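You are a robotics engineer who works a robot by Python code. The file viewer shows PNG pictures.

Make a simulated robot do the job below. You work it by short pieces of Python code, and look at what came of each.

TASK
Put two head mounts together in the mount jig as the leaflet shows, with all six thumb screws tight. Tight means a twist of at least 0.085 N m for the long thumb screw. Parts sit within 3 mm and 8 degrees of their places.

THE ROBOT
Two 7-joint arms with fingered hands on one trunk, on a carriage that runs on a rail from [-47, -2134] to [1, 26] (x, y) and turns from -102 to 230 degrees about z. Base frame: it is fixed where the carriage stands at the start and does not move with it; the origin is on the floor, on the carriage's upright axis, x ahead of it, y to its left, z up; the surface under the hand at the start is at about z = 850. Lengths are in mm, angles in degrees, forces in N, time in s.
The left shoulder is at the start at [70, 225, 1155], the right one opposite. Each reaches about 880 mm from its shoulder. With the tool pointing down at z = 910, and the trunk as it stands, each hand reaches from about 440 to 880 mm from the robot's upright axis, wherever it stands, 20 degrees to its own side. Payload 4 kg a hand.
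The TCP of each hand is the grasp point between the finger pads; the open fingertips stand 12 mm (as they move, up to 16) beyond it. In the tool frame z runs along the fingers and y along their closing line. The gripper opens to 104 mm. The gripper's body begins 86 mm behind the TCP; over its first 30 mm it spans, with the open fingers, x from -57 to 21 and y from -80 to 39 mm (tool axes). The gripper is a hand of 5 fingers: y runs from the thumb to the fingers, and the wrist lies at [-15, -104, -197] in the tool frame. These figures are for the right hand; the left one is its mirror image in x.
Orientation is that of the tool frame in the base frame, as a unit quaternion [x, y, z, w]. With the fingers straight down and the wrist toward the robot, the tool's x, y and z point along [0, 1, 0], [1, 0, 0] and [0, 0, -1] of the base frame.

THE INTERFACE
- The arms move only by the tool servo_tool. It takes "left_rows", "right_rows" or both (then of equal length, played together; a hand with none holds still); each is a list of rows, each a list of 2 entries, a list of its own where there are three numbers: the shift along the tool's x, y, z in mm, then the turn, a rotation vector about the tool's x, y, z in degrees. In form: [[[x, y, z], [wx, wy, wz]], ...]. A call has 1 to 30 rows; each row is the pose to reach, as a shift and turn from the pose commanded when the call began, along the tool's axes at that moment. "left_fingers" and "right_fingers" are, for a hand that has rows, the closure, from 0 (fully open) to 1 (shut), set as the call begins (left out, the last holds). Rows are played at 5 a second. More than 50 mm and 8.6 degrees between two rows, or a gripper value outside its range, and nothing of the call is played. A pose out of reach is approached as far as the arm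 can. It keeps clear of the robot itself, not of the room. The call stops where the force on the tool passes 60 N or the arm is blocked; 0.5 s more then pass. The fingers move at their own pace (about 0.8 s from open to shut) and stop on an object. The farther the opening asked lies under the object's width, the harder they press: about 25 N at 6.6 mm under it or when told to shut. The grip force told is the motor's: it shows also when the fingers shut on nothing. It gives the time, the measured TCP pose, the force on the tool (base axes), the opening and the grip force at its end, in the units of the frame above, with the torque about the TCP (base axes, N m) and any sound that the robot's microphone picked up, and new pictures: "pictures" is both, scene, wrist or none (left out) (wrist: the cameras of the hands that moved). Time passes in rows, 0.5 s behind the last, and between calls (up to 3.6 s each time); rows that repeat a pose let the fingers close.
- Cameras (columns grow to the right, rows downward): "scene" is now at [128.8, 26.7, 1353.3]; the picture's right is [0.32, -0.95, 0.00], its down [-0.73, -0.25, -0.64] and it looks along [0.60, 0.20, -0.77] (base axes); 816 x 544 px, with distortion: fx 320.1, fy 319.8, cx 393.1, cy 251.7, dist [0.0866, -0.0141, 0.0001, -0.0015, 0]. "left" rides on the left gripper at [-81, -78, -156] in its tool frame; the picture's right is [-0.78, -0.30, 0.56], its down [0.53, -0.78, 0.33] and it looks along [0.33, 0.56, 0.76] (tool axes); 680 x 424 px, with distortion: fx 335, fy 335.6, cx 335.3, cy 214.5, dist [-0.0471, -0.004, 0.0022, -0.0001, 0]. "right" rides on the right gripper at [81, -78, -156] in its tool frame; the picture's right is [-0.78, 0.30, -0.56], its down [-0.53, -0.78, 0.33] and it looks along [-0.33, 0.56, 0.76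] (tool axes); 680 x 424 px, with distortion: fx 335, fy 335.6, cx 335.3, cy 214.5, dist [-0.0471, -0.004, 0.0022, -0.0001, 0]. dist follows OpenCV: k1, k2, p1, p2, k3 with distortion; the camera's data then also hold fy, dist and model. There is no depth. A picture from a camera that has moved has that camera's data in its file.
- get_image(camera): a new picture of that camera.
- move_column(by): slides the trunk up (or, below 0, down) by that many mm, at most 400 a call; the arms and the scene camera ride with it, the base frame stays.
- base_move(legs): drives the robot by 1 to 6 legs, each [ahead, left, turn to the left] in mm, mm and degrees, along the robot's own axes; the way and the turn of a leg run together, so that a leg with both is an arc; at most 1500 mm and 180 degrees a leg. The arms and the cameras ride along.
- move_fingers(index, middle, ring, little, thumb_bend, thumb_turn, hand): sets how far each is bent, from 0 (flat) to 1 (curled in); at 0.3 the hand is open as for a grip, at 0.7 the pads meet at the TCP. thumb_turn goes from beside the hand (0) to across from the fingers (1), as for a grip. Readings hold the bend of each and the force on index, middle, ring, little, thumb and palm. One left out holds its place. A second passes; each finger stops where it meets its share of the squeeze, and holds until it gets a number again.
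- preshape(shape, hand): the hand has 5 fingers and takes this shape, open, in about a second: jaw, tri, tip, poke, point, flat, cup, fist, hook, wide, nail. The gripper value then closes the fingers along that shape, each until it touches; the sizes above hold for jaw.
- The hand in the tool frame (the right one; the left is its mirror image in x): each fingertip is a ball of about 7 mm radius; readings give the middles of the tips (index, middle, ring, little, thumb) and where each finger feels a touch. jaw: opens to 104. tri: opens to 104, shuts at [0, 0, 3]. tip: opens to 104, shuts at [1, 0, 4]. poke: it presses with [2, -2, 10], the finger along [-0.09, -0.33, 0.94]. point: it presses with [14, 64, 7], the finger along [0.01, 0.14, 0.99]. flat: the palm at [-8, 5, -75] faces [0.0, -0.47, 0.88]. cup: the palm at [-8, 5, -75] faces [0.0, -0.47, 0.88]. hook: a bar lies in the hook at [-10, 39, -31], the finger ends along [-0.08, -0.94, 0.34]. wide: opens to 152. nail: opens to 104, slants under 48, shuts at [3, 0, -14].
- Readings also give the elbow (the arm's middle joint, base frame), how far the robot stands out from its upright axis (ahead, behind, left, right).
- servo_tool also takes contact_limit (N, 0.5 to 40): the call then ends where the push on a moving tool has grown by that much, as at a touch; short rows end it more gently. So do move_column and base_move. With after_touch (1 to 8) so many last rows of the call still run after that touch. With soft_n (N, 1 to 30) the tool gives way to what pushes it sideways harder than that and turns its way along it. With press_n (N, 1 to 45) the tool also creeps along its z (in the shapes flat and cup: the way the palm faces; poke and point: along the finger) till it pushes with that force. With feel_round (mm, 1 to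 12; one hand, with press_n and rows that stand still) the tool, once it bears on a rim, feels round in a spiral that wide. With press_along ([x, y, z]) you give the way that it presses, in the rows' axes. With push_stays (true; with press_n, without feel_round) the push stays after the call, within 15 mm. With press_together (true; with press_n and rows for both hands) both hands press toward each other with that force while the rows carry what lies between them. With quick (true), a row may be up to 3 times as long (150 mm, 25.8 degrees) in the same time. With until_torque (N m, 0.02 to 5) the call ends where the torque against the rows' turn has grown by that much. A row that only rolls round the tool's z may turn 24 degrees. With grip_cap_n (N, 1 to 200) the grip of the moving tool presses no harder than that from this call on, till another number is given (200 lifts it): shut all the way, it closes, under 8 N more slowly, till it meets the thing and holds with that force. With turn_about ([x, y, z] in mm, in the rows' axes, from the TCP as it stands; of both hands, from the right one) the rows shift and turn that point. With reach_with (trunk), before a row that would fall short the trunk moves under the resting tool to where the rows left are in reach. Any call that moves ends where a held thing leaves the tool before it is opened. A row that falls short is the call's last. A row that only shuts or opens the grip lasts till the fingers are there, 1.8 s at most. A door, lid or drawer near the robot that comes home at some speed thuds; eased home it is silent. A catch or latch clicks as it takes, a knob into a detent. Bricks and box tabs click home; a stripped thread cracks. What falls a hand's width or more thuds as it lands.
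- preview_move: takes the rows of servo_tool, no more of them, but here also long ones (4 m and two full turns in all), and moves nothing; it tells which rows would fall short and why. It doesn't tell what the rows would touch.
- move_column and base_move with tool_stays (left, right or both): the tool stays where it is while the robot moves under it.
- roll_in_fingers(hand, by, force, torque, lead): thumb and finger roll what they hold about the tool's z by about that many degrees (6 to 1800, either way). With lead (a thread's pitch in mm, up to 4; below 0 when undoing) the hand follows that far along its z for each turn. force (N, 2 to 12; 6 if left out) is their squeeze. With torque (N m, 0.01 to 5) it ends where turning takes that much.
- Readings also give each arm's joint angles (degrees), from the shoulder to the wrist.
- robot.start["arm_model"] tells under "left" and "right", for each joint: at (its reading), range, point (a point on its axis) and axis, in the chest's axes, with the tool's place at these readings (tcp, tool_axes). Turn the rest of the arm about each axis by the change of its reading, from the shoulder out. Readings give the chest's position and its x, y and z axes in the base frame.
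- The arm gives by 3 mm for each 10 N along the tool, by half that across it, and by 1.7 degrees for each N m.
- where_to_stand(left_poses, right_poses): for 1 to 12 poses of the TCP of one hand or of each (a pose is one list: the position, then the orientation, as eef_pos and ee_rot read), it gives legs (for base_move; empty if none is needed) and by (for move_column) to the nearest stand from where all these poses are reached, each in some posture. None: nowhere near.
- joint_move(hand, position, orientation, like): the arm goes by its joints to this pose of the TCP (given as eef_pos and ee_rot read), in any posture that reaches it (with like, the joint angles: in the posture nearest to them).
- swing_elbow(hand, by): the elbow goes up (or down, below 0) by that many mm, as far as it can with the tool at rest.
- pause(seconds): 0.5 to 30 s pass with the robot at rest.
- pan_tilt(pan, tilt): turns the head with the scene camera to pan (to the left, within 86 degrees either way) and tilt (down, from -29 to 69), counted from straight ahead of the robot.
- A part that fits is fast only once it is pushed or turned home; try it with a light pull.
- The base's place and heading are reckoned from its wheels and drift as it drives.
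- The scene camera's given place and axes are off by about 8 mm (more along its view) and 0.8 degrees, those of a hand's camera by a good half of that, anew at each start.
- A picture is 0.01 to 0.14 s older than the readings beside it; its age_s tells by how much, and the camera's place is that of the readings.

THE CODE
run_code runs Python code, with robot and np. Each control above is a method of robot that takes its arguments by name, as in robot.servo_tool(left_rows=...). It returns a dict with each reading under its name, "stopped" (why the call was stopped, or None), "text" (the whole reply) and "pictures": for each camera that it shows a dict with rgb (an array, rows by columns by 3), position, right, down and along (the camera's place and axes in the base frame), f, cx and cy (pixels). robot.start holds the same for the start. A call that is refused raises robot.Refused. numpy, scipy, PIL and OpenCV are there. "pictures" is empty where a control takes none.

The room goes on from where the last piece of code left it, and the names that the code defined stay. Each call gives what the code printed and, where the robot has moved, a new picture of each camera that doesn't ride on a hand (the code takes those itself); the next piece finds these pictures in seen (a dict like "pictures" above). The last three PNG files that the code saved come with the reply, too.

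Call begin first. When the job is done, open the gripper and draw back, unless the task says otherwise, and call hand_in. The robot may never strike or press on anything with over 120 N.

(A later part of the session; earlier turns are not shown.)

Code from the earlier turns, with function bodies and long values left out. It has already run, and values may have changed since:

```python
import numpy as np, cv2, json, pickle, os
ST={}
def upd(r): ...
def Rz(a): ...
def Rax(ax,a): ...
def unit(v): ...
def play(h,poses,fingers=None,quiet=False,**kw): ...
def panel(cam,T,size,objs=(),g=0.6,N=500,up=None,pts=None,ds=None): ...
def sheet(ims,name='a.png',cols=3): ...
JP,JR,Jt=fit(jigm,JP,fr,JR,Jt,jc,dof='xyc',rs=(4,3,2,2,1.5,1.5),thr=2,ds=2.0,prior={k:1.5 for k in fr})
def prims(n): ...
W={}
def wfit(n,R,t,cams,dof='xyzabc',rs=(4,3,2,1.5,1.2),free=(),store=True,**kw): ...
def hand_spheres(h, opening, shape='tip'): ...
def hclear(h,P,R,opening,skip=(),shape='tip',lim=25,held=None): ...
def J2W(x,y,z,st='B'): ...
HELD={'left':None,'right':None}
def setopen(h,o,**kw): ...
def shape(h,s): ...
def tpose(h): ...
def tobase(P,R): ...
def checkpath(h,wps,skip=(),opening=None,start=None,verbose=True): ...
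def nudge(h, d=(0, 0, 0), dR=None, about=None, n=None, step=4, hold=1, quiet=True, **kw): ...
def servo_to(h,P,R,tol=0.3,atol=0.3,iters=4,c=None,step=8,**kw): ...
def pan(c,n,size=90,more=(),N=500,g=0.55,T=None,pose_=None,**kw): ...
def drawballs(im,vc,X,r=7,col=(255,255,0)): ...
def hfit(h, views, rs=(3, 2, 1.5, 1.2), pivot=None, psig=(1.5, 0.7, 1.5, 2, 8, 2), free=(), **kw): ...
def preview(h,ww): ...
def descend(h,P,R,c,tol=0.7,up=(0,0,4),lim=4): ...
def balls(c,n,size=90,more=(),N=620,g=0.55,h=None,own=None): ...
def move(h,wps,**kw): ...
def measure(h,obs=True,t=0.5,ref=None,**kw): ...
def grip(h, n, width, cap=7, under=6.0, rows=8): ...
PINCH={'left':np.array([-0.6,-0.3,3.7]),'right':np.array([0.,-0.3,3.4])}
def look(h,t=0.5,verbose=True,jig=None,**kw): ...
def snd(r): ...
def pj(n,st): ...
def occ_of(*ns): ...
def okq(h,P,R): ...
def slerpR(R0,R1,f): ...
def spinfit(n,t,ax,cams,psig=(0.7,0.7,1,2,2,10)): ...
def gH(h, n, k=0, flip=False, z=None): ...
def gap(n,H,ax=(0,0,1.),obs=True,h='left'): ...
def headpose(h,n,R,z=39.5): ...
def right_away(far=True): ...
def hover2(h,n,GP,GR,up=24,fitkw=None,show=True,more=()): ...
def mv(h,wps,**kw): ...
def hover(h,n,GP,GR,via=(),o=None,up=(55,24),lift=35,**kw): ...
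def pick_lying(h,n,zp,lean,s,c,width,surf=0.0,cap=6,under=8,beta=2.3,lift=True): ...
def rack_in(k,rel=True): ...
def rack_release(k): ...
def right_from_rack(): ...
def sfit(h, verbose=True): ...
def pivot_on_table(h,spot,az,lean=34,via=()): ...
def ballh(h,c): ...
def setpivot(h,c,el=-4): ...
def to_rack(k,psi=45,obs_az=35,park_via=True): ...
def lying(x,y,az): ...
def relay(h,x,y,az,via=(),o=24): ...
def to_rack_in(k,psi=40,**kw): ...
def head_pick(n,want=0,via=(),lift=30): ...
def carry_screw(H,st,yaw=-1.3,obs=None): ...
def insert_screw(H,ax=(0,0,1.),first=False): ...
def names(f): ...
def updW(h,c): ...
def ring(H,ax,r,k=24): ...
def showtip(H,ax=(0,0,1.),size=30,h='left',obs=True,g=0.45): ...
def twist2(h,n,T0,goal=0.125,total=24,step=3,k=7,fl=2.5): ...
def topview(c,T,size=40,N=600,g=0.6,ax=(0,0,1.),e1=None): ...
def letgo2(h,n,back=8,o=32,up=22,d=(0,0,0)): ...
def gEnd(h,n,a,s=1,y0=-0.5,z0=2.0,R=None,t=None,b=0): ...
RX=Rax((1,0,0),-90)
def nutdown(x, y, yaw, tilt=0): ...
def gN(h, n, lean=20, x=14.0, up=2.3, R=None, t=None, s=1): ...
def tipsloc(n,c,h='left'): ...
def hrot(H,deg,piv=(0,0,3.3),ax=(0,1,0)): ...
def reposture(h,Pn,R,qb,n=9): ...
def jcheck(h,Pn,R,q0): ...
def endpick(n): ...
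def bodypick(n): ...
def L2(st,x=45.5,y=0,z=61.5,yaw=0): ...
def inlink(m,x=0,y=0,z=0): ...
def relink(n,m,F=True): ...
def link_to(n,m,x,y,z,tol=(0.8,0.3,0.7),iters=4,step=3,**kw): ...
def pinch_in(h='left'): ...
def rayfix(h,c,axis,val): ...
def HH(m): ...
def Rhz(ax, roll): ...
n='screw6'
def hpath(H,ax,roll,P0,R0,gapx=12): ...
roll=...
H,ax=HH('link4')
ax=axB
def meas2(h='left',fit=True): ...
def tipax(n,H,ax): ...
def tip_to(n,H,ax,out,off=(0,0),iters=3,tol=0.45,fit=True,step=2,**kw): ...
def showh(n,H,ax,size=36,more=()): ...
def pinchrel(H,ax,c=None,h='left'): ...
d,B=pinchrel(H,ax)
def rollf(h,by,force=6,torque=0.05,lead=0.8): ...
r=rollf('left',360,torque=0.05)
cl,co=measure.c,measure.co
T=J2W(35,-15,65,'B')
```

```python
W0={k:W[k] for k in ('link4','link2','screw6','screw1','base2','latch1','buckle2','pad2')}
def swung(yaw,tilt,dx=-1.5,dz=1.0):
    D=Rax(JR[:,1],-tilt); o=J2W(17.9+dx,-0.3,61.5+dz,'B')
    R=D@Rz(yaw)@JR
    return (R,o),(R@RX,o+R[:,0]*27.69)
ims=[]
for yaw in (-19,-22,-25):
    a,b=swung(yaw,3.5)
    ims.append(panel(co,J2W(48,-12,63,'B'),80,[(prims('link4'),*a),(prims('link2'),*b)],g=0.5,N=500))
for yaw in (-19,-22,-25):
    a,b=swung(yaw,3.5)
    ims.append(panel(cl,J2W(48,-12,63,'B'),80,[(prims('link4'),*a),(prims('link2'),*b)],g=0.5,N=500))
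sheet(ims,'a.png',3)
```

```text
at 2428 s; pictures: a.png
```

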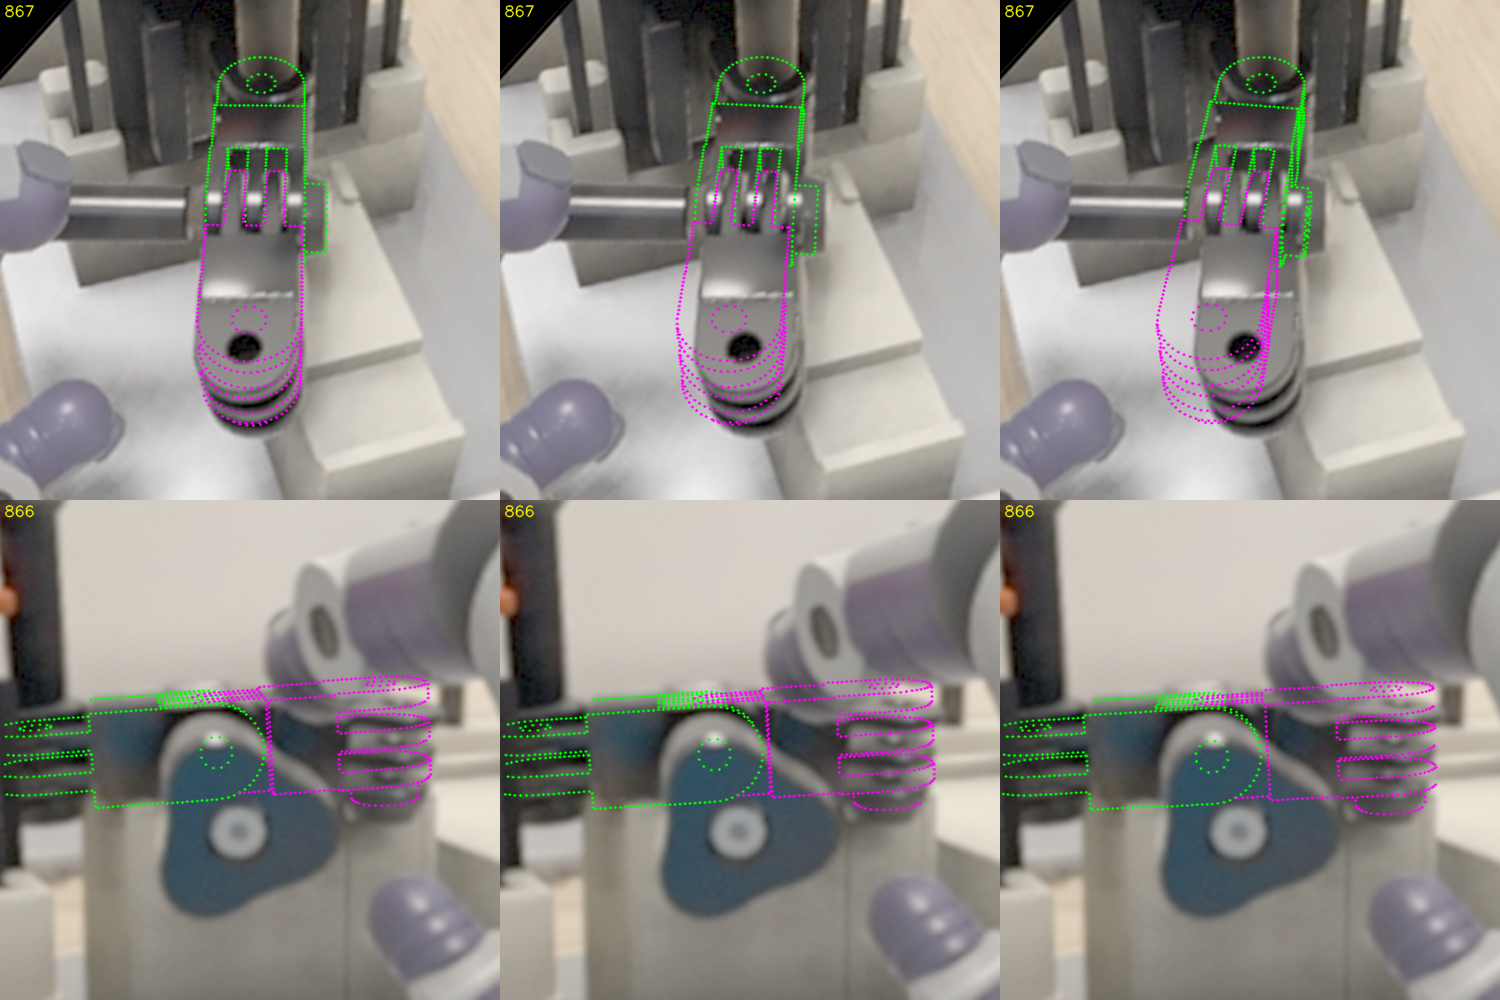

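```python
a,b=swung(-19,3.5)
wfit('link4',*a,[cl,co],psig=(1,1,1,1.5,1.5,2),rs=(2.5,1.5,1.2,1))
R4,t4=W['link4']
b=(Rax(R4[:,1],9)@R4@RX,t4+R4[:,0]*27.69)
wfit('link2',*b,[cl,co],psig=(0.6,0.6,0.6,2,2,2),rs=(2.5,1.5,1.2,1),occ=occ_of('link4'))
pj('link4','B'); pj('link2','B'); relink('link2','link4')
R4,t4=W['link4']; H,ax=HH('link4')
spinfit('screw6',H+ax*3.3,ax,[cl,co])
sheet([pan(c,'link2',100,more=('link4','screw6'),T=J2W(44,-20,63,'B'),N=700) for c in (cl,co)],'a.png',2)
for hh in ('right','left'):
    for s in (1,-1):
        for lean in (0,10,20,30):
            P,G=gN(hh,'link2',lean=lean,up=3,s=s)
            print(hh,s,lean,okq(hh,P,G),hclear(hh,P,G,24,skip=('link2',))[:3])
```

```text
link4 fit n=350 good=0.09 rms=0.19 t=[490.97 254.23 913.42] eul=[   1.3   -3.4 -111.1] sd=[0.29 0.39 0.3  0.96 0.95 0.59]
link2 fit n=345 good=0.12 rms=0.23 t=[480.68 227.95 915.11] eul=[ -88.3    4.7 -111.4] sd=[0.24 0.32 0.47 1.07 1.28 0.57]
   link4 in jig [16.23  0.23 62.88] [  0.7  -3.6 -19.8]
   link2 in jig [42.74 -9.47 64.57] [-86.4  19.2 -12.3]
   rel link [ 0.58 -0.12 -0.  ] rot [ 0.4  8.2 -0.5] F [-0.3  0.2  0.1]
screw6 score 0.26 shoulder [470.83 232.16 914.35] axis [-0.929  0.369 -0.034] lobe az 72.9
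right 1 0 None [(1.7, 'thumb', 'screw6'), (4.9, 'index', 'link4'), (5.3, 'index', 'jig')]
right 1 10 (7, [34, -16, -79, 61, -10, -78, 107]) [(1.7, 'thumb', 'screw6'), (4.8, 'index', 'link4'), (5.4, 'index', 'jig')]
right 1 20 (13, [41, -10, -91, 68, -4, -73, 123]) [(1.8, 'thumb', 'screw6'), (4.7, 'index', 'link4'), (5.5, 'index', 'jig')]
right 1 30 (17, [36, -6, -88, 72, -14, -66, 130]) [(1.0, 'thumb', 'screw6'), (4.7, 'index', 'link4'), (5.6, 'index', 'jig')]
right -1 0 None [(-2.4, 'ring', 'screw1'), (-2.0, 'little', 'screw1'), (3.4, 'index', 'screw6')]
right -1 10 None [(3.3, 'index', 'screw6'), (3.6, 'little', 'screw1'), (3.6, 'thumb', 'jig')]
right -1 20 (4, [54, -19, -78, 25, 98, -69, -137]) [(3.1, 'index', 'screw6'), (3.4, 'thumb', 'jig'), (5.0, 'thumb', 'link4')]
right -1 30 (12, [51, -11, -77, 38, 101, -63, -141]) [(3.0, 'index', 'screw6'), (3.4, 'thumb', 'jig'), (4.9, 'thumb', 'link4')]
left 1 0 (37, [-3, 24, -16, 107, 18, -58, -1]) [(-3.9, 'ring', 'screw1'), (-1.7, 'little', 'screw1'), (2.3, 'thumb', 'screw6')]
left 1 10 (35, [-5, 20, -17, 109, 3, -59, -1]) [(2.4, 'thumb', 'screw6'), (3.7, 'ring', 'screw1'), (4.0, 'little', 'screw1')]
left 1 20 (35, [-6, 16, -20, 109, -12, -59, -1]) [(2.4, 'thumb', 'screw6'), (5.1, 'index', 'link4'), (5.6, 'index', 'jig')]
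left 1 30 (37, [27, 41, -74, 107, -14, -74, 46]) [(1.6, 'thumb', 'screw6'), (5.1, 'index', 'link4'), (5.6, 'index', 'jig')]
left -1 0 (19, [66, 24, -102, 67, 88, -95, -153]) [(3.1, 'index', 'screw6'), (4.4, 'thumb', 'jig'), (4.6, 'thumb', 'link4')]
left -1 10 (18, [66, 21, -105, 68, 84, -97, -144]) [(3.0, 'index', 'screw6'), (4.0, 'thumb', 'jig'), (4.7, 'thumb', 'link4')]
left -1 20 (15, [66, 16, -109, 66, 81, -100, -136]) [(3.0, 'index', 'screw6'), (3.9, 'thumb', 'jig'), (4.7, 'thumb', 'link4')]
left -1 30 (12, [65, 11, -113, 62, 79, -103, -129]) [(2.9, 'index', 'screw6'), (4.0, 'thumb', 'jig'), (4.7, 'thumb', 'link4')]
at 2428 s; pictures: a.png
```

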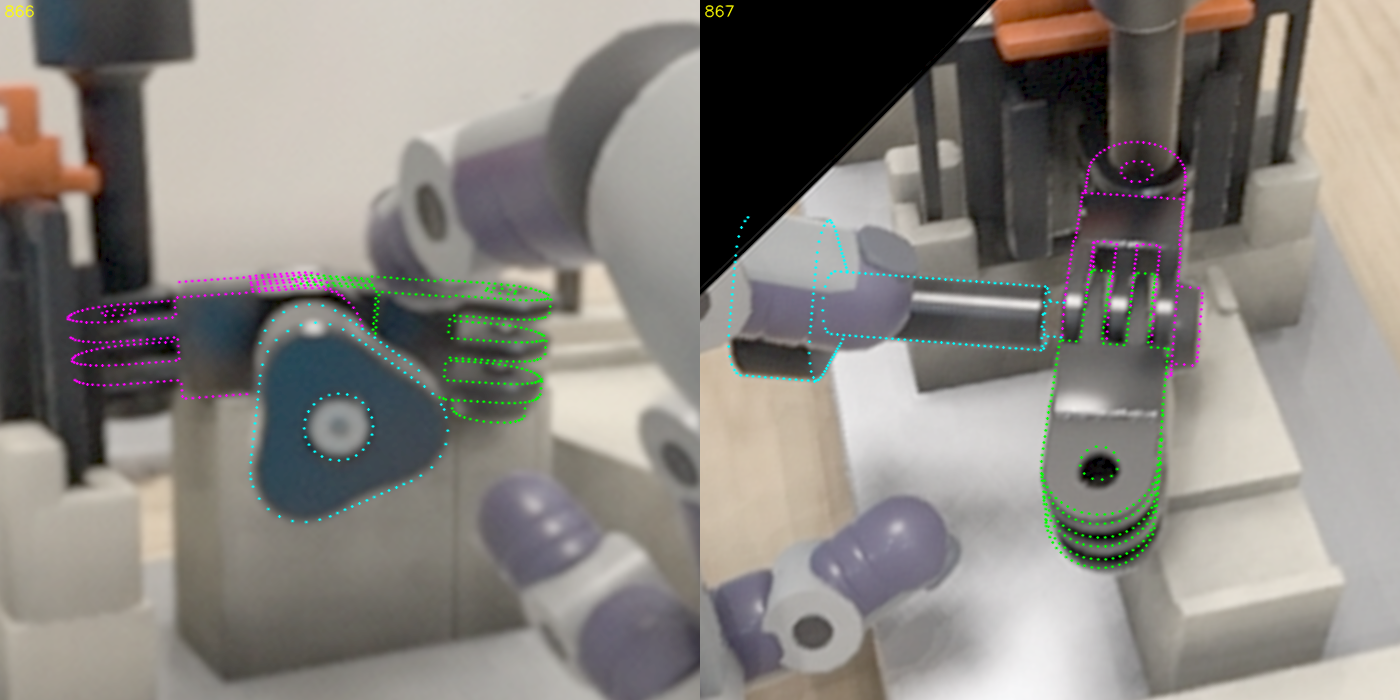

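```python
nudge('left',(-38,0,0),step=8)
P0,R0=tpose('right')
move('right',[(P0+[0,-10,90],R0)],step=20)
shape('right','tip'); setopen('right',28)
n='link2'
GP,GR=gN('right',n,lean=22,x=18.5,up=3)
print(okq('right',GP,GR),hclear('right',GP,GR,24,skip=(n,))[:4])
P0,R0=tpose('right')
wps=[(np.array([485,130,1010.]),slerpR(R0,GR,0.5)),(GP+[0,-25,70],GR),(GP+[0,-8,45],GR)]
checkpath('right',wps); print(preview('right',wps+[(GP,GR)])[1].split('\n')[0])
```

```text
path: near [] margin 38 q [41, 18, -73, 96, 25, -61, 82] 
(15, [40, -8, -91, 70, -6, -72, 125]) [(5.1, 'index', 'jig'), (6.1, 'thumb', 'screw6'), (8.3, 'index', 'link4'), (8.5, 'thumb', 'link4')]
  path: near [] margin 15 q [29, -8, -73, 79, -17, -76, 107] 
every row is in reach
at 2434 s; pictures: scene
```

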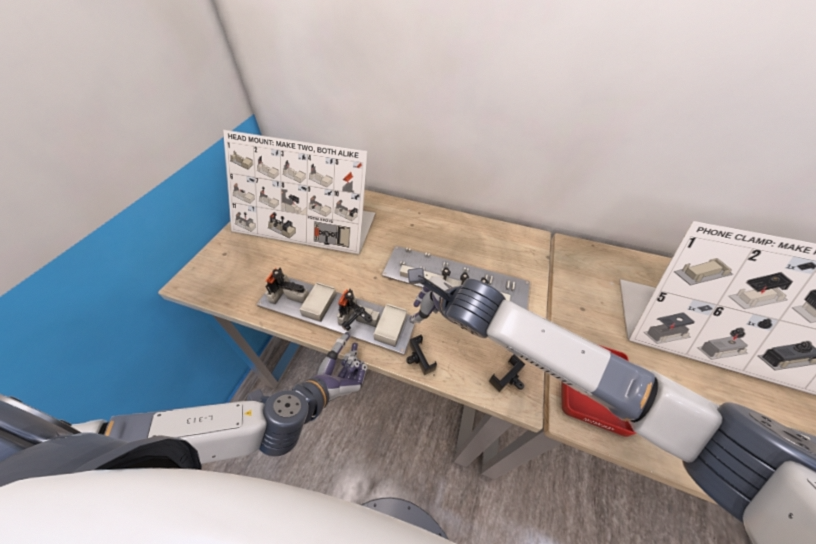

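```python
mv('right',wps,step=20,astep=6); print(ST['right_joint angles'])
cr=look('right',jig=True); cl=look('left',jig=True)
wfit('link2',*W['link2'],[cl,cr],psig=(0.6,0.6,0.6,2,2,2),rs=(2.5,1.5,1.2,1),occ=occ_of('link4','screw6'))
GP,GR=gN('right',n,lean=22,x=18.5,up=3)
servo_to('right',GP+[0,-3,20],GR,tol=1,atol=1,iters=2,c=cr,contact_limit=3)
cr=look('right',jig=True); cl=look('left',jig=True)
sheet([balls(cr,'link2',100,more=('link4','screw6'),N=700),pan(cl,'link2',120,more=('link4','screw6'),N=700)],'a.png',2)
```

```text
path: near [] margin 15 q [29, -8, -73, 79, -17, -76, 107] 
[40.1, -5.5, -86.5, 79.6, -5.8, -78.6, 119.9]
loc 868 right n 635 d [-0.1   0.18  0.64 -0.16 -0.   -0.04] sd 0.13 tcp [472.63 198.74 963.29]
loc 869 left n 71 d [-1.15  0.98 -0.   -0.04 -0.05 -0.02] sd 0.39 tcp [402.3  220.5  911.15]
link2 fit n=333 good=0.13 rms=0.14 t=[480.72 227.51 915.08] eul=[ -88.1    4.7 -110.5] sd=[0.29 0.26 0.43 1.04 1.34 0.87]
   servo 868 n 635 err [  1.09   6.81 -23.68] 0.84
   servo 870 n 604 err [-0.26 -1.41 -1.29] 0.38
   servo end 871 [-0.84  0.36 -0.35] 0.38
loc 872 right n 589 d [ 0.23 -0.07 -1.25 -0.07  0.04  0.04] sd 0.12 tcp [474.55 205.13 939.85]
loc 873 left n 70 d [-1.22  1.03 -0.09 -0.04 -0.05 -0.02] sd 0.4 tcp [402.31 220.46 911.14]
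at 2442 s; pictures: scene, a.png
```

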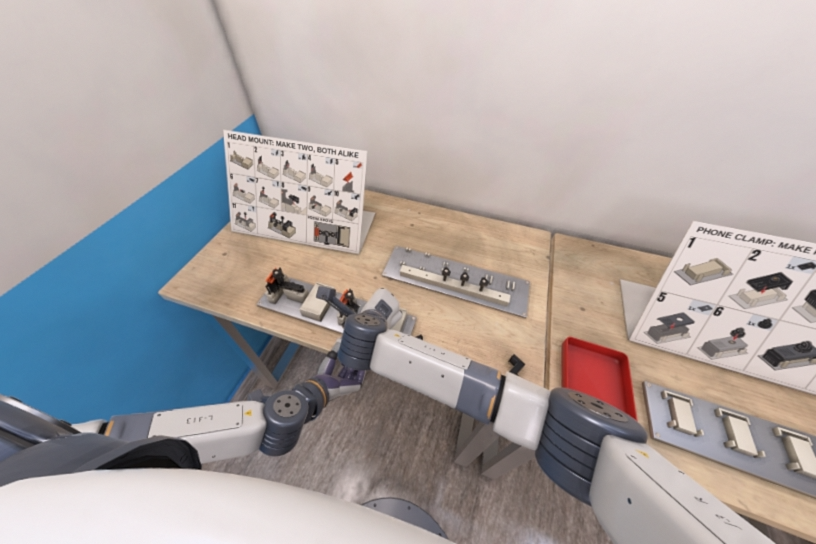

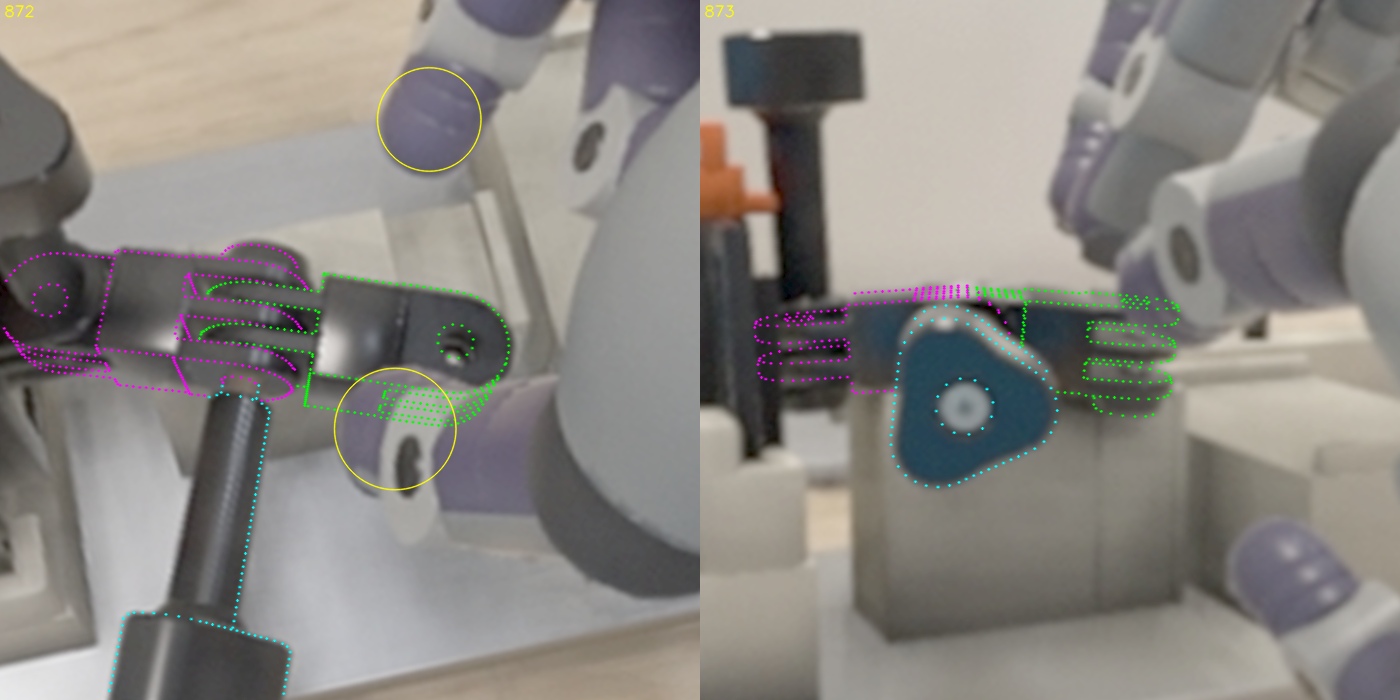

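```python
setopen('right',24)
cr=look('right',verbose=False,jig=True)
descend('right',GP,GR,cr,tol=0.8)
cr=look('right',verbose=False,jig=True); tipsloc(n,cr,'right')
grip('right',n,15,cap=12,under=6)
R2,t2=W[n]
r=nudge('right',(0,0,0),Rax(R2[:,2],-8.5),about=t2,n=4); snd(r); print(ST['right_mean force'])
cr=look('right',verbose=False,jig=True); cl=look('left',verbose=False,jig=True); updW('right',cr); relink(n,'link4')
sheet([balls(cr,'link2',100,more=('link4','screw6'),N=700),pan(cl,'link2',120,more=('link4','screw6'),N=700)],'a.png',2)
```

```text
servo 875 n 602 err [ 0.4  -0.51 -3.44] 0.25
   servo 876 n 608 err [ 0.21 -0.27 -0.09] 0.27
   tips in part [[17.4, -2.9, 18.7], [18.7, -3.8, -19.7]] heights [np.float64(66.6), np.float64(66.1)] F [-0.09, 0.21, -0.36]
t=2450.0 stop=None | right p=[473.4, 209.7, 920.0] F=[0.1, 1.0, 1.1] T=[-0.03, 0.0, -0.01] open=13.2 grip=11.9 ff=[10.5, 0.0, 0.0, 0.0, 10.3, 0.0]
   mean F [0.28, -0.17, 0.29]
   tips [1.5, 11.3, 4.0] [0.1, -15.1, 2.0] ['right_touch: [[1.3, 6.8, 4.7], -, -, -, [-0.3, -9.2, 2.5]]']
[0.28, -0.17, 0.29]
   rel link [ 0.68  1.44 -0.07] rot [ 0.7 -0.2  0.1] F [-0.  -0.1  0.3]
at 2452 s; pictures: scene, a.png
```

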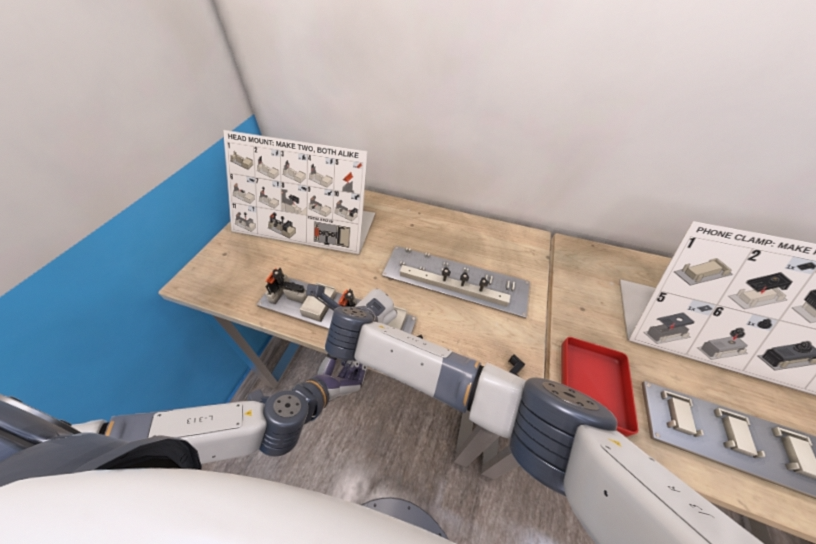

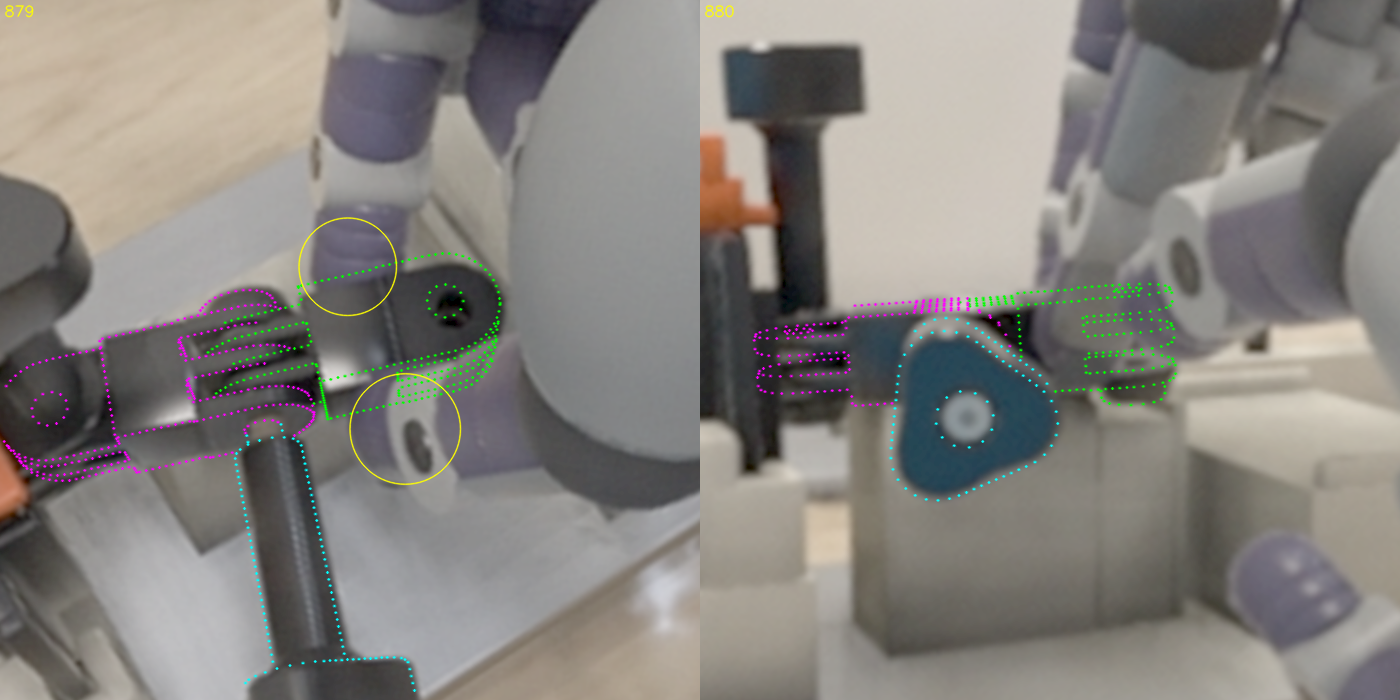

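```python
R4,t4=W['link4']; axs=R4[:,2]; done=0
for k in range(3):
    r=nudge('right',(0,0,0),Rax(axs,4),about=t4,n=3,hold=2); snd(r); done+=4
    F=np.array(ST['right_mean force']); print(done,(JR.T@F).round(1),ST['right_finger forces'],ST['right_wrist_torque'],r['stopped'])
    if np.linalg.norm(F)>9: break
cr=look('right',verbose=False,jig=True); cl=look('left',verbose=False,jig=True); updW('right',cr); pj(n,'B')
sheet([balls(cr,'link2',110,more=('link4','screw6'),N=700),pan(cl,'link2',120,more=('link4','screw6'),N=700)],'a.png',2)
```

```text
4 [0.1 0.  0.1] [10.3, 0.0, 0.0, 0.1, 10.4, 0.1] [0.03, -0.01, -0.01] None
8 [ 0.3 -0.1  0.3] [10.5, 0.1, 0.0, 0.0, 10.5, 0.1] [-0.01, -0.02, 0.01] None
12 [ 0.2  0.1 -0.4] [10.5, 0.0, 0.1, 0.0, 10.4, 0.0] [0.0, 0.02, -0.03] None
   link2 in jig [45.85 -3.28 64.19] [-88.8   2.6  -9.4]
at 2457 s; pictures: scene, a.png
```

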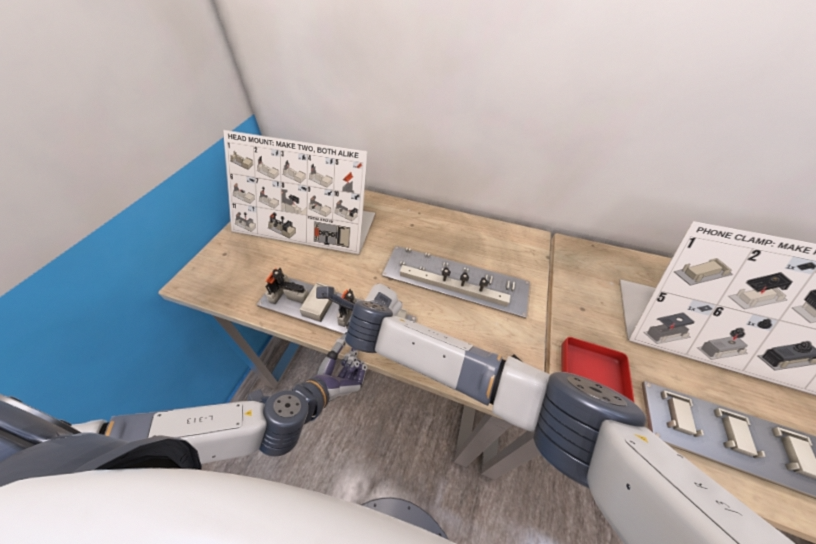

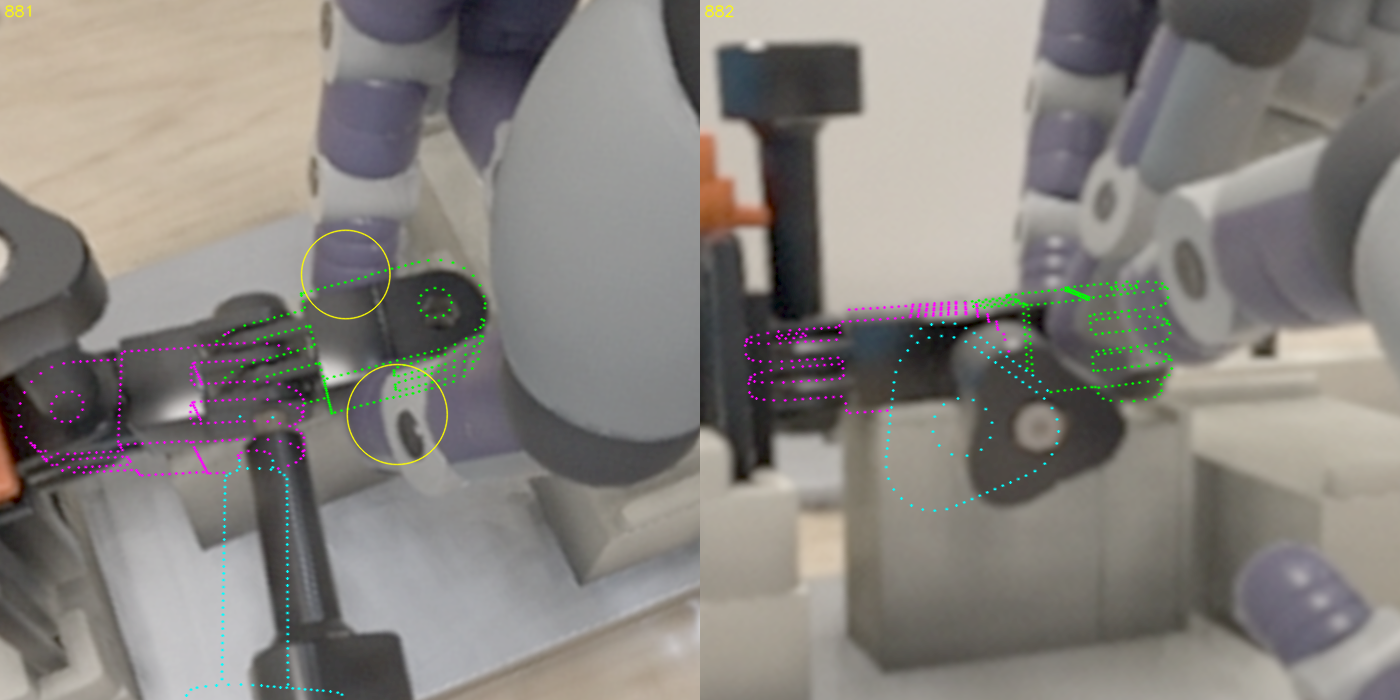

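```python
def yawof(n): 
    v=JR.T@W[n][0][:,0]; return np.degrees(np.arctan2(v[1],v[0])),np.degrees(np.arcsin(v[2]))
print(yawof(n))
r=nudge('right',(0,0,0),Rax(axs,0.5-yawof(n)[0]),about=t4,n=4,hold=2); snd(r); print(ST['right_mean force'])
cr=look('right',verbose=False,jig=True)
hfit('right',[(cr,cr)],verbose=True,psig=(0.6,0.8,0.6,1,3,1),rs=(2.5,1.5,1.2)); updW('right',cr); pj(n,'B'); print(yawof(n))
R,t=L2('B',45.6,0.3,62.0,0.7)
r=nudge('right',t-W[n][1],R@W[n][0].T,about=W[n][1],n=5,contact_limit=2.5); snd(r); print(ST['right_mean force'])
cr=look('right',verbose=False,jig=True); cl=look('left',verbose=False,jig=True); updW('right',cr); pj(n,'B')
W['link4']=(Rz(0.7)@JR,J2W(17.9,0,61.55,'B'))
sheet([balls(cr,'link2',110,more=('link4',),N=700),pan(cl,'link2',120,more=('link4','screw1'),N=700)],'a.png',2)
```

```text
(np.float64(-7.715194159344286), np.float64(4.228715590467887))
[0.08, 0.46, -0.3]
hfit link2 good 0.10 pinch in part [17.83 -2.7   0.05] change rot [ 0.1 -0.4 -0.1] pos [-0.06 -0.39  0.08] sd [0.39 0.3  0.52 0.91 1.99 0.87] {}
   link2 in jig [45.77  1.8  64.14] [-89.3  -4.2  -2.9]
(np.float64(0.8108053594170475), np.float64(4.482826076041964))
[0.29, -0.21, -0.4]
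   link2 in jig [46.    0.89 61.86] [-89.6  -0.5   0.7]
at 2461 s; pictures: scene, a.png
```

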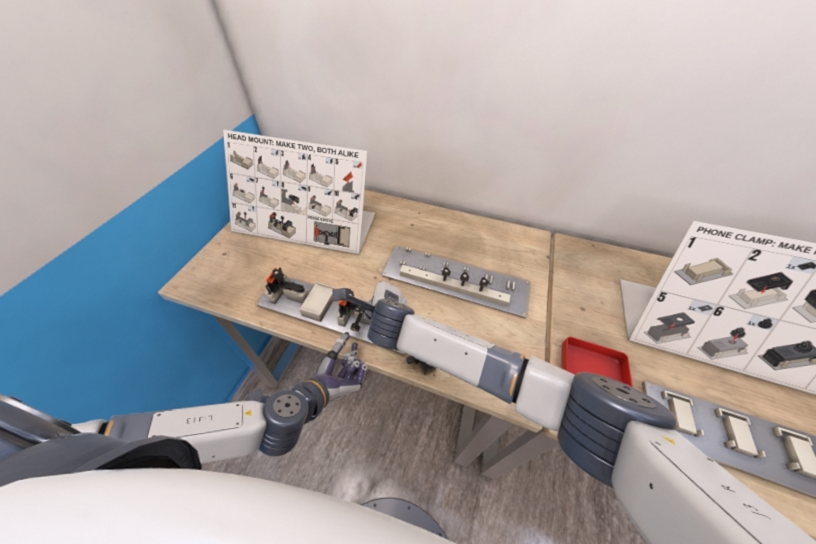

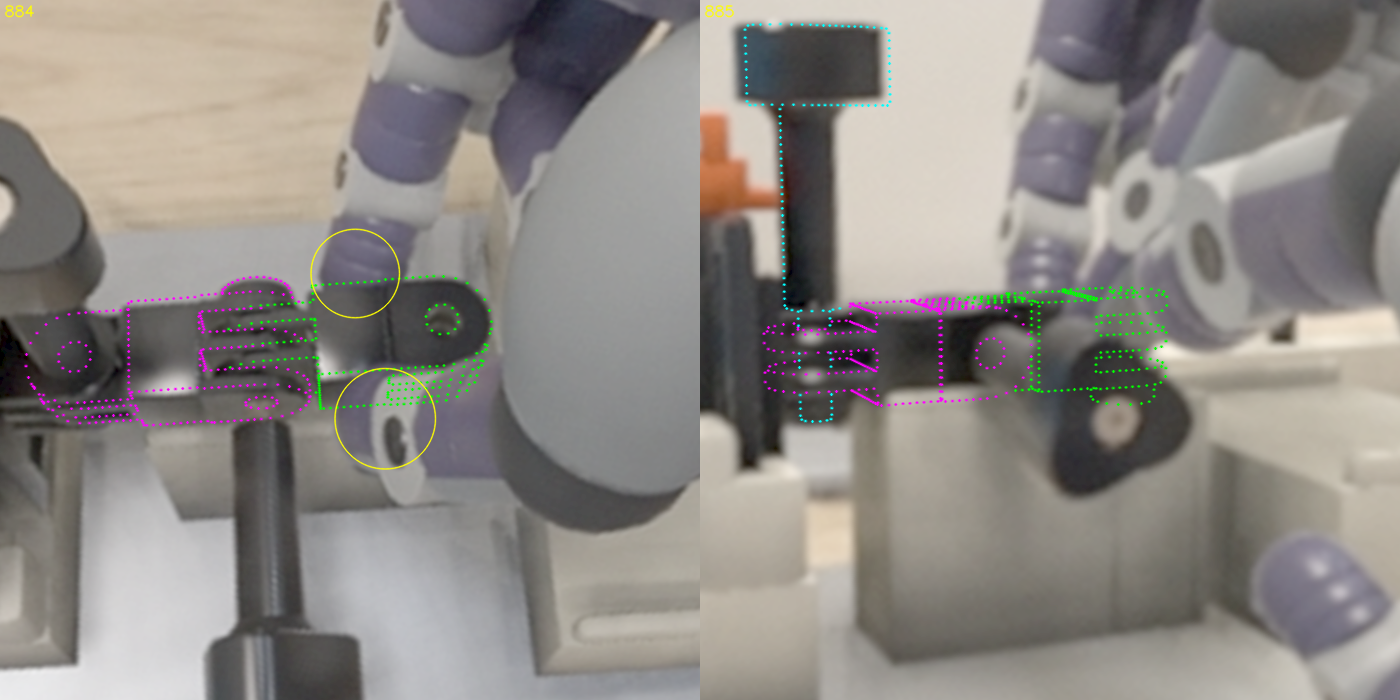

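```python
r=nudge('right',(0,0,-0.8),n=2,contact_limit=2.0); print(ST['right_mean force'])
cr=look('right',verbose=False,jig=True); cl=look('left',verbose=False,jig=True); updW('right',cr); pj('link2','B')
wfit('link4',*W['link4'],[cr],psig=(1,1,0.15,0.5,0.5,2),rs=(2.5,1.5,1.2,1),occ=occ_of('link2','screw1')); pj('link4','B')
H,ax=HH('link4'); n='screw6'
spinfit(n,H+ax*3,ax,[cl,cr]); print((W[n][1]-H)@ax)
GP,GR=headpose('left',n,Rhz(ax,-25),z=38.5)
checkpath('left',[(GP+ax*20,GR),(GP,GR)],skip=(n,),opening=32)
def handgap(PL,RL_,o=32):
    a=hand_spheres('left',o); b=hand_spheres('right',15); PR,RR=tpose('right')
    A=PL+a[0]@RL_.T; Bq=PR+b[0]@RR.T
    D=np.linalg.norm(A[:,None]-Bq[None],axis=2)-a[1][:,None]-b[1][None]
    i,j=np.unravel_index(D.argmin(),D.shape); return round(D.min(),1),a[2][i],b[2][j]
for rl in (-90,-70,-45,-25,-10): print(rl,handgap(*headpose('left',n,Rhz(ax,rl),z=38.5)))
sheet([pan(c,n,100,more=('link4',),N=620,T=H+ax*15) for c in (cl,cr)],'a.png',2)
```

```text
[0.09, 0.27, -0.17]
   link2 in jig [46.31  0.19 61.13] [-89.6  -0.5   0.7]
link4 fit n=182 good=0.14 rms=0.17 t=[490.31 252.95 912.09] eul=[  0.    0.  -91.6] sd=[0.29 0.29 0.15 0.5  0.49 0.8 ]
   link4 in jig [17.53 -0.4  61.55] [ 0.   0.  -0.3]
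screw6 score 0.34 shoulder [478.69 225.26 911.8 ] axis [-0.999  0.013 -0.05 ] lobe az 99.1
3.096026761154905
  path: near [] margin 36 q [-2, 50, -56, 105, -46, -30, -59] 
-90 (np.float64(17.5), np.str_('index'), np.str_('thumb'))
-70 (np.float64(21.7), np.str_('index'), np.str_('thumb'))
-45 (np.float64(25.7), np.str_('index'), np.str_('thumb'))
-25 (np.float64(26.5), np.str_('thumb'), np.str_('thumb'))
-10 (np.float64(21.4), np.str_('thumb'), np.str_('thumb'))
at 2463 s; pictures: scene, a.png
```

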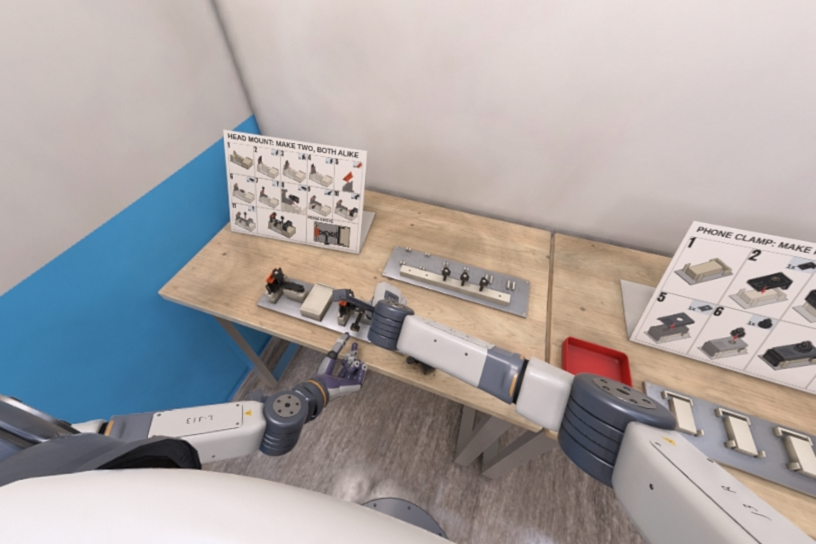

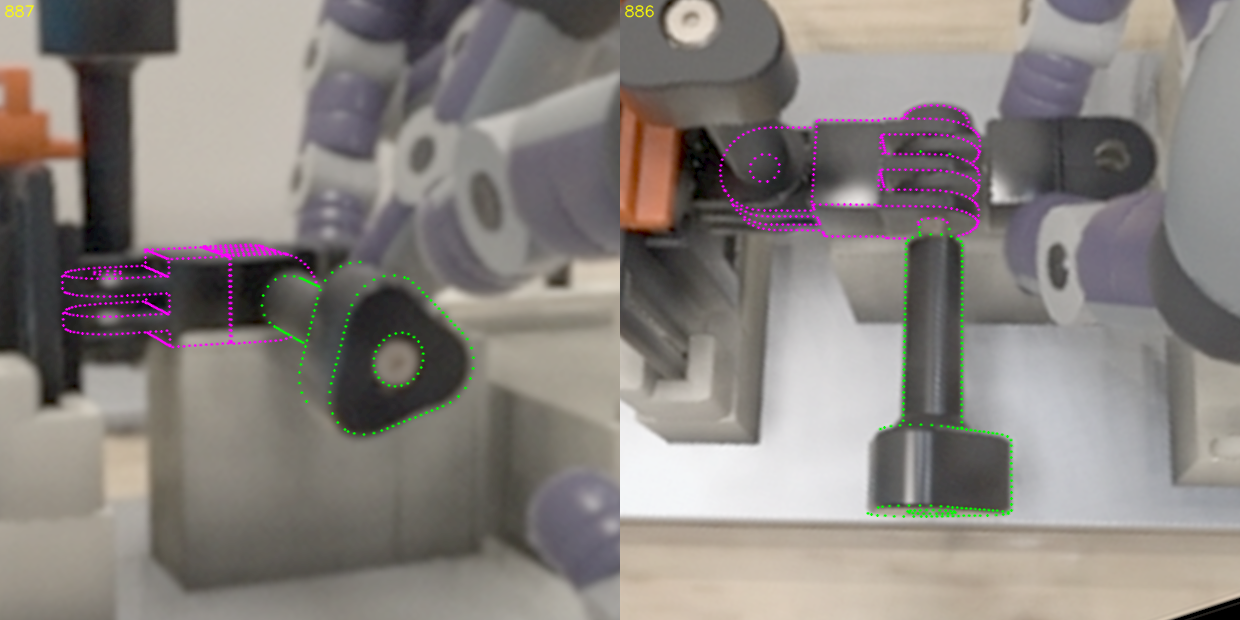

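```python
def rollof(R,ax):
    R0=Rhz(ax,0); y=R[:,1]; return np.degrees(np.arctan2(np.cross(R0[:,1],y)@(-ax),R0[:,1]@y))
def lobes(n,ax):
    return sorted([(round(rollof(gH('left',n,k,fl)[1],ax),1),'thumb' if fl else 'index') for k in range(3) for fl in (False,True)])
print(lobes(n,ax))
def axpose(H,ax,rl,out,off=(0,0)):
    R=Rhz(ax,rl); e1=unit(np.cross([0,0,1.],ax)); e2=np.cross(ax,e1)
    return H+ax*out+e1*off[0]+e2*off[1]-R@PINCH['left'],R
for rl in (-150,-135,-120,-105,-90,-60,-15,0,15):
    w=[axpose(H,ax,a,60) for a in np.linspace(-25,rl,5)]+[axpose(H,ax,rl,41)]
    print(rl,okq('left',*w[-1]),hclear('left',*w[-1],32,skip=(n,),lim=40)[:2],handgap(*w[-1])[0],preview('left',w)[1].split('\n')[0][:120])
```

```text
[(np.float64(-136.0), 'thumb'), (np.float64(-76.1), 'index'), (np.float64(-16.0), 'thumb'), (np.float64(44.0), 'index'), (np.float64(103.9), 'thumb'), (np.float64(164.0), 'index')]
-150 (25, [6, 30, -65, 53, -133, -90, 137]) [(17.3, 'thumb3', 'table'), (17.6, 'thumb', 'jig')] 11.8 every row is in reach
-135 (30, [10, 37, -76, 59, -128, -85, 121]) [(15.8, 'thumb', 'jig'), (21.8, 'thumb3', 'table')] 10.2 every row is in reach
-120 (37, [15, 43, -84, 67, -126, -78, 106]) [(12.5, 'thumb', 'jig'), (18.6, 'thumb', 'base2')] 10.6 every row is in reach
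-105 (39, [15, 48, -84, 75, -125, -67, 92]) [(12.1, 'thumb', 'jig'), (16.8, 'thumb', 'base2')] 12.9 every row is in reach
-90 (41, [16, 52, -84, 82, -123, -55, 77]) [(13.1, 'thumb', 'jig'), (16.5, 'thumb', 'base2')] 15.8 every row is in reach
-60 (48, [16, 57, -82, 96, -100, -35, 32]) [(17.4, 'index', 'jig'), (17.9, 'thumb', 'base2')] 22.0 every row is in reach
-15 (38, [0, 49, -59, 106, -40, -39, -72]) [(13.5, 'index', 'jig'), (13.5, 'index2', 'jig')] 23.6 every row is in reach
0 (38, [3, 46, -63, 106, -37, -51, -87]) [(12.7, 'index', 'jig'), (12.7, 'index2', 'jig')] 18.1 every row is in reach
15 (40, [4, 43, -66, 104, -38, -63, -99]) [(13.8, 'index', 'jig'), (13.8, 'index2', 'jig')] 13.0 every row is in reach
at 2463 s; pictures: scene
```

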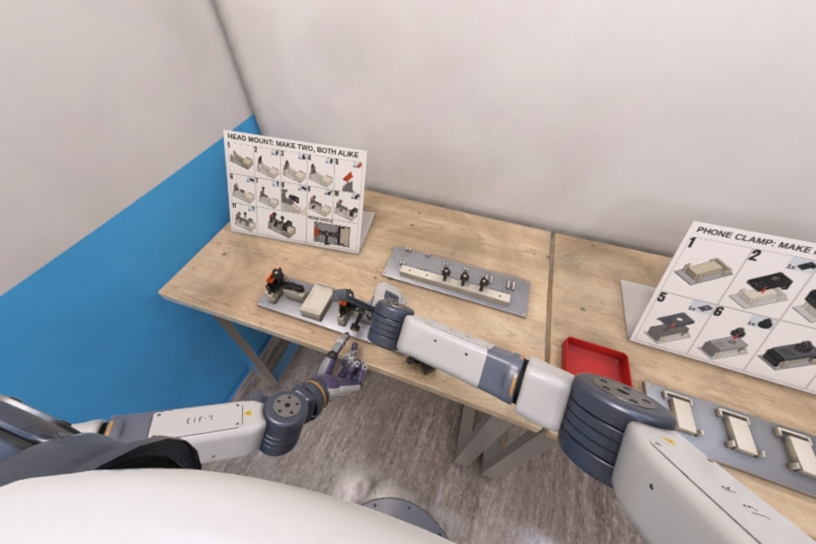

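```python
setopen('left',32)
# calibrate the left hand's offset at a roll where its camera localises
move('left',[axpose(H,ax,-30,62)],step=8,astep=5)
cl=look('left',jig=True); OFFL=cl['tp']-tpose('left')[0]; print(OFFL, pinchrel(H,ax,cl)[0])
def sweep(H,ax,r0,r1,out,off=(0,0),d=8,**kw):
    k=max(1,int(np.ceil(abs(r1-r0)/d)))
    return play('left',[tobase(*(lambda P,R:(P-OFFL,R))(*axpose(H,ax,a,out,off))) for a in list(np.linspace(r0,r1,k+1)[1:])+[r1]],quiet=True,**kw)
r=sweep(H,ax,-30,-76,62,(0,-1.9)); print(ST['left_joint angles'],r['stopped'])
def pinchnow(H,ax):
    P,R=tpose('left'); return pinchrel(H,ax,dict(tp=P+OFFL,tR=R))
pinchnow(H,ax)
r=nudge('left',-ax*20.5,step=3,contact_limit=2); print(r['stopped']); pinchnow(H,ax)
cr=look('right',verbose=False,jig=True); cl=look('left',verbose=False,jig=True); pinchrel(H,ax,cl)
def lballs(c,T,size=100,N=620,n=None):
    im=panel(c,T,size,[(prims(n),*W[n])] if n else (),g=0.5,N=N); P,R=tpose('left')
    drawballs(im,panel.vc,np.array([P+OFFL+R@np.array(ST['left_fingertips'][i]) for i in (0,4)])); return im
sheet([lballs(c,H+ax*25,n=n) for c in (cl,cr)],'a.png',2)
```

```text
path: near [(10.6, 'index', 'screw6'), (11.2, 'thumb', 'screw6')] margin 37 q [-8, 51, -52, 106, -54, -26, -50] 
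loc 888 left n 0 d [0. 0. 0. 0. 0. 0.] sd 0.7 tcp [416.3  225.02 910.3 ]
   pinch (side,up,out) [ 1.24 -1.41 61.56] tool tilt [-0.1  0.1]
[ 0.403 -1.224 -1.797] [ 1.243 -1.412 61.564]
[2.6, 53.9, -67.3, 89.9, -127.1, -40.5, 64.0] None
   pinch (side,up,out) [ 1.28 -3.57 60.87] tool tilt [-0.4 -0.1]
None
   pinch (side,up,out) [-0.74 -2.78 39.01] tool tilt [-0.2 -0.1]
   pinch (side,up,out) [-0.43 -0.92 42.27] tool tilt [-0.3 -0.1]
at 2470 s; pictures: scene, a.png
```

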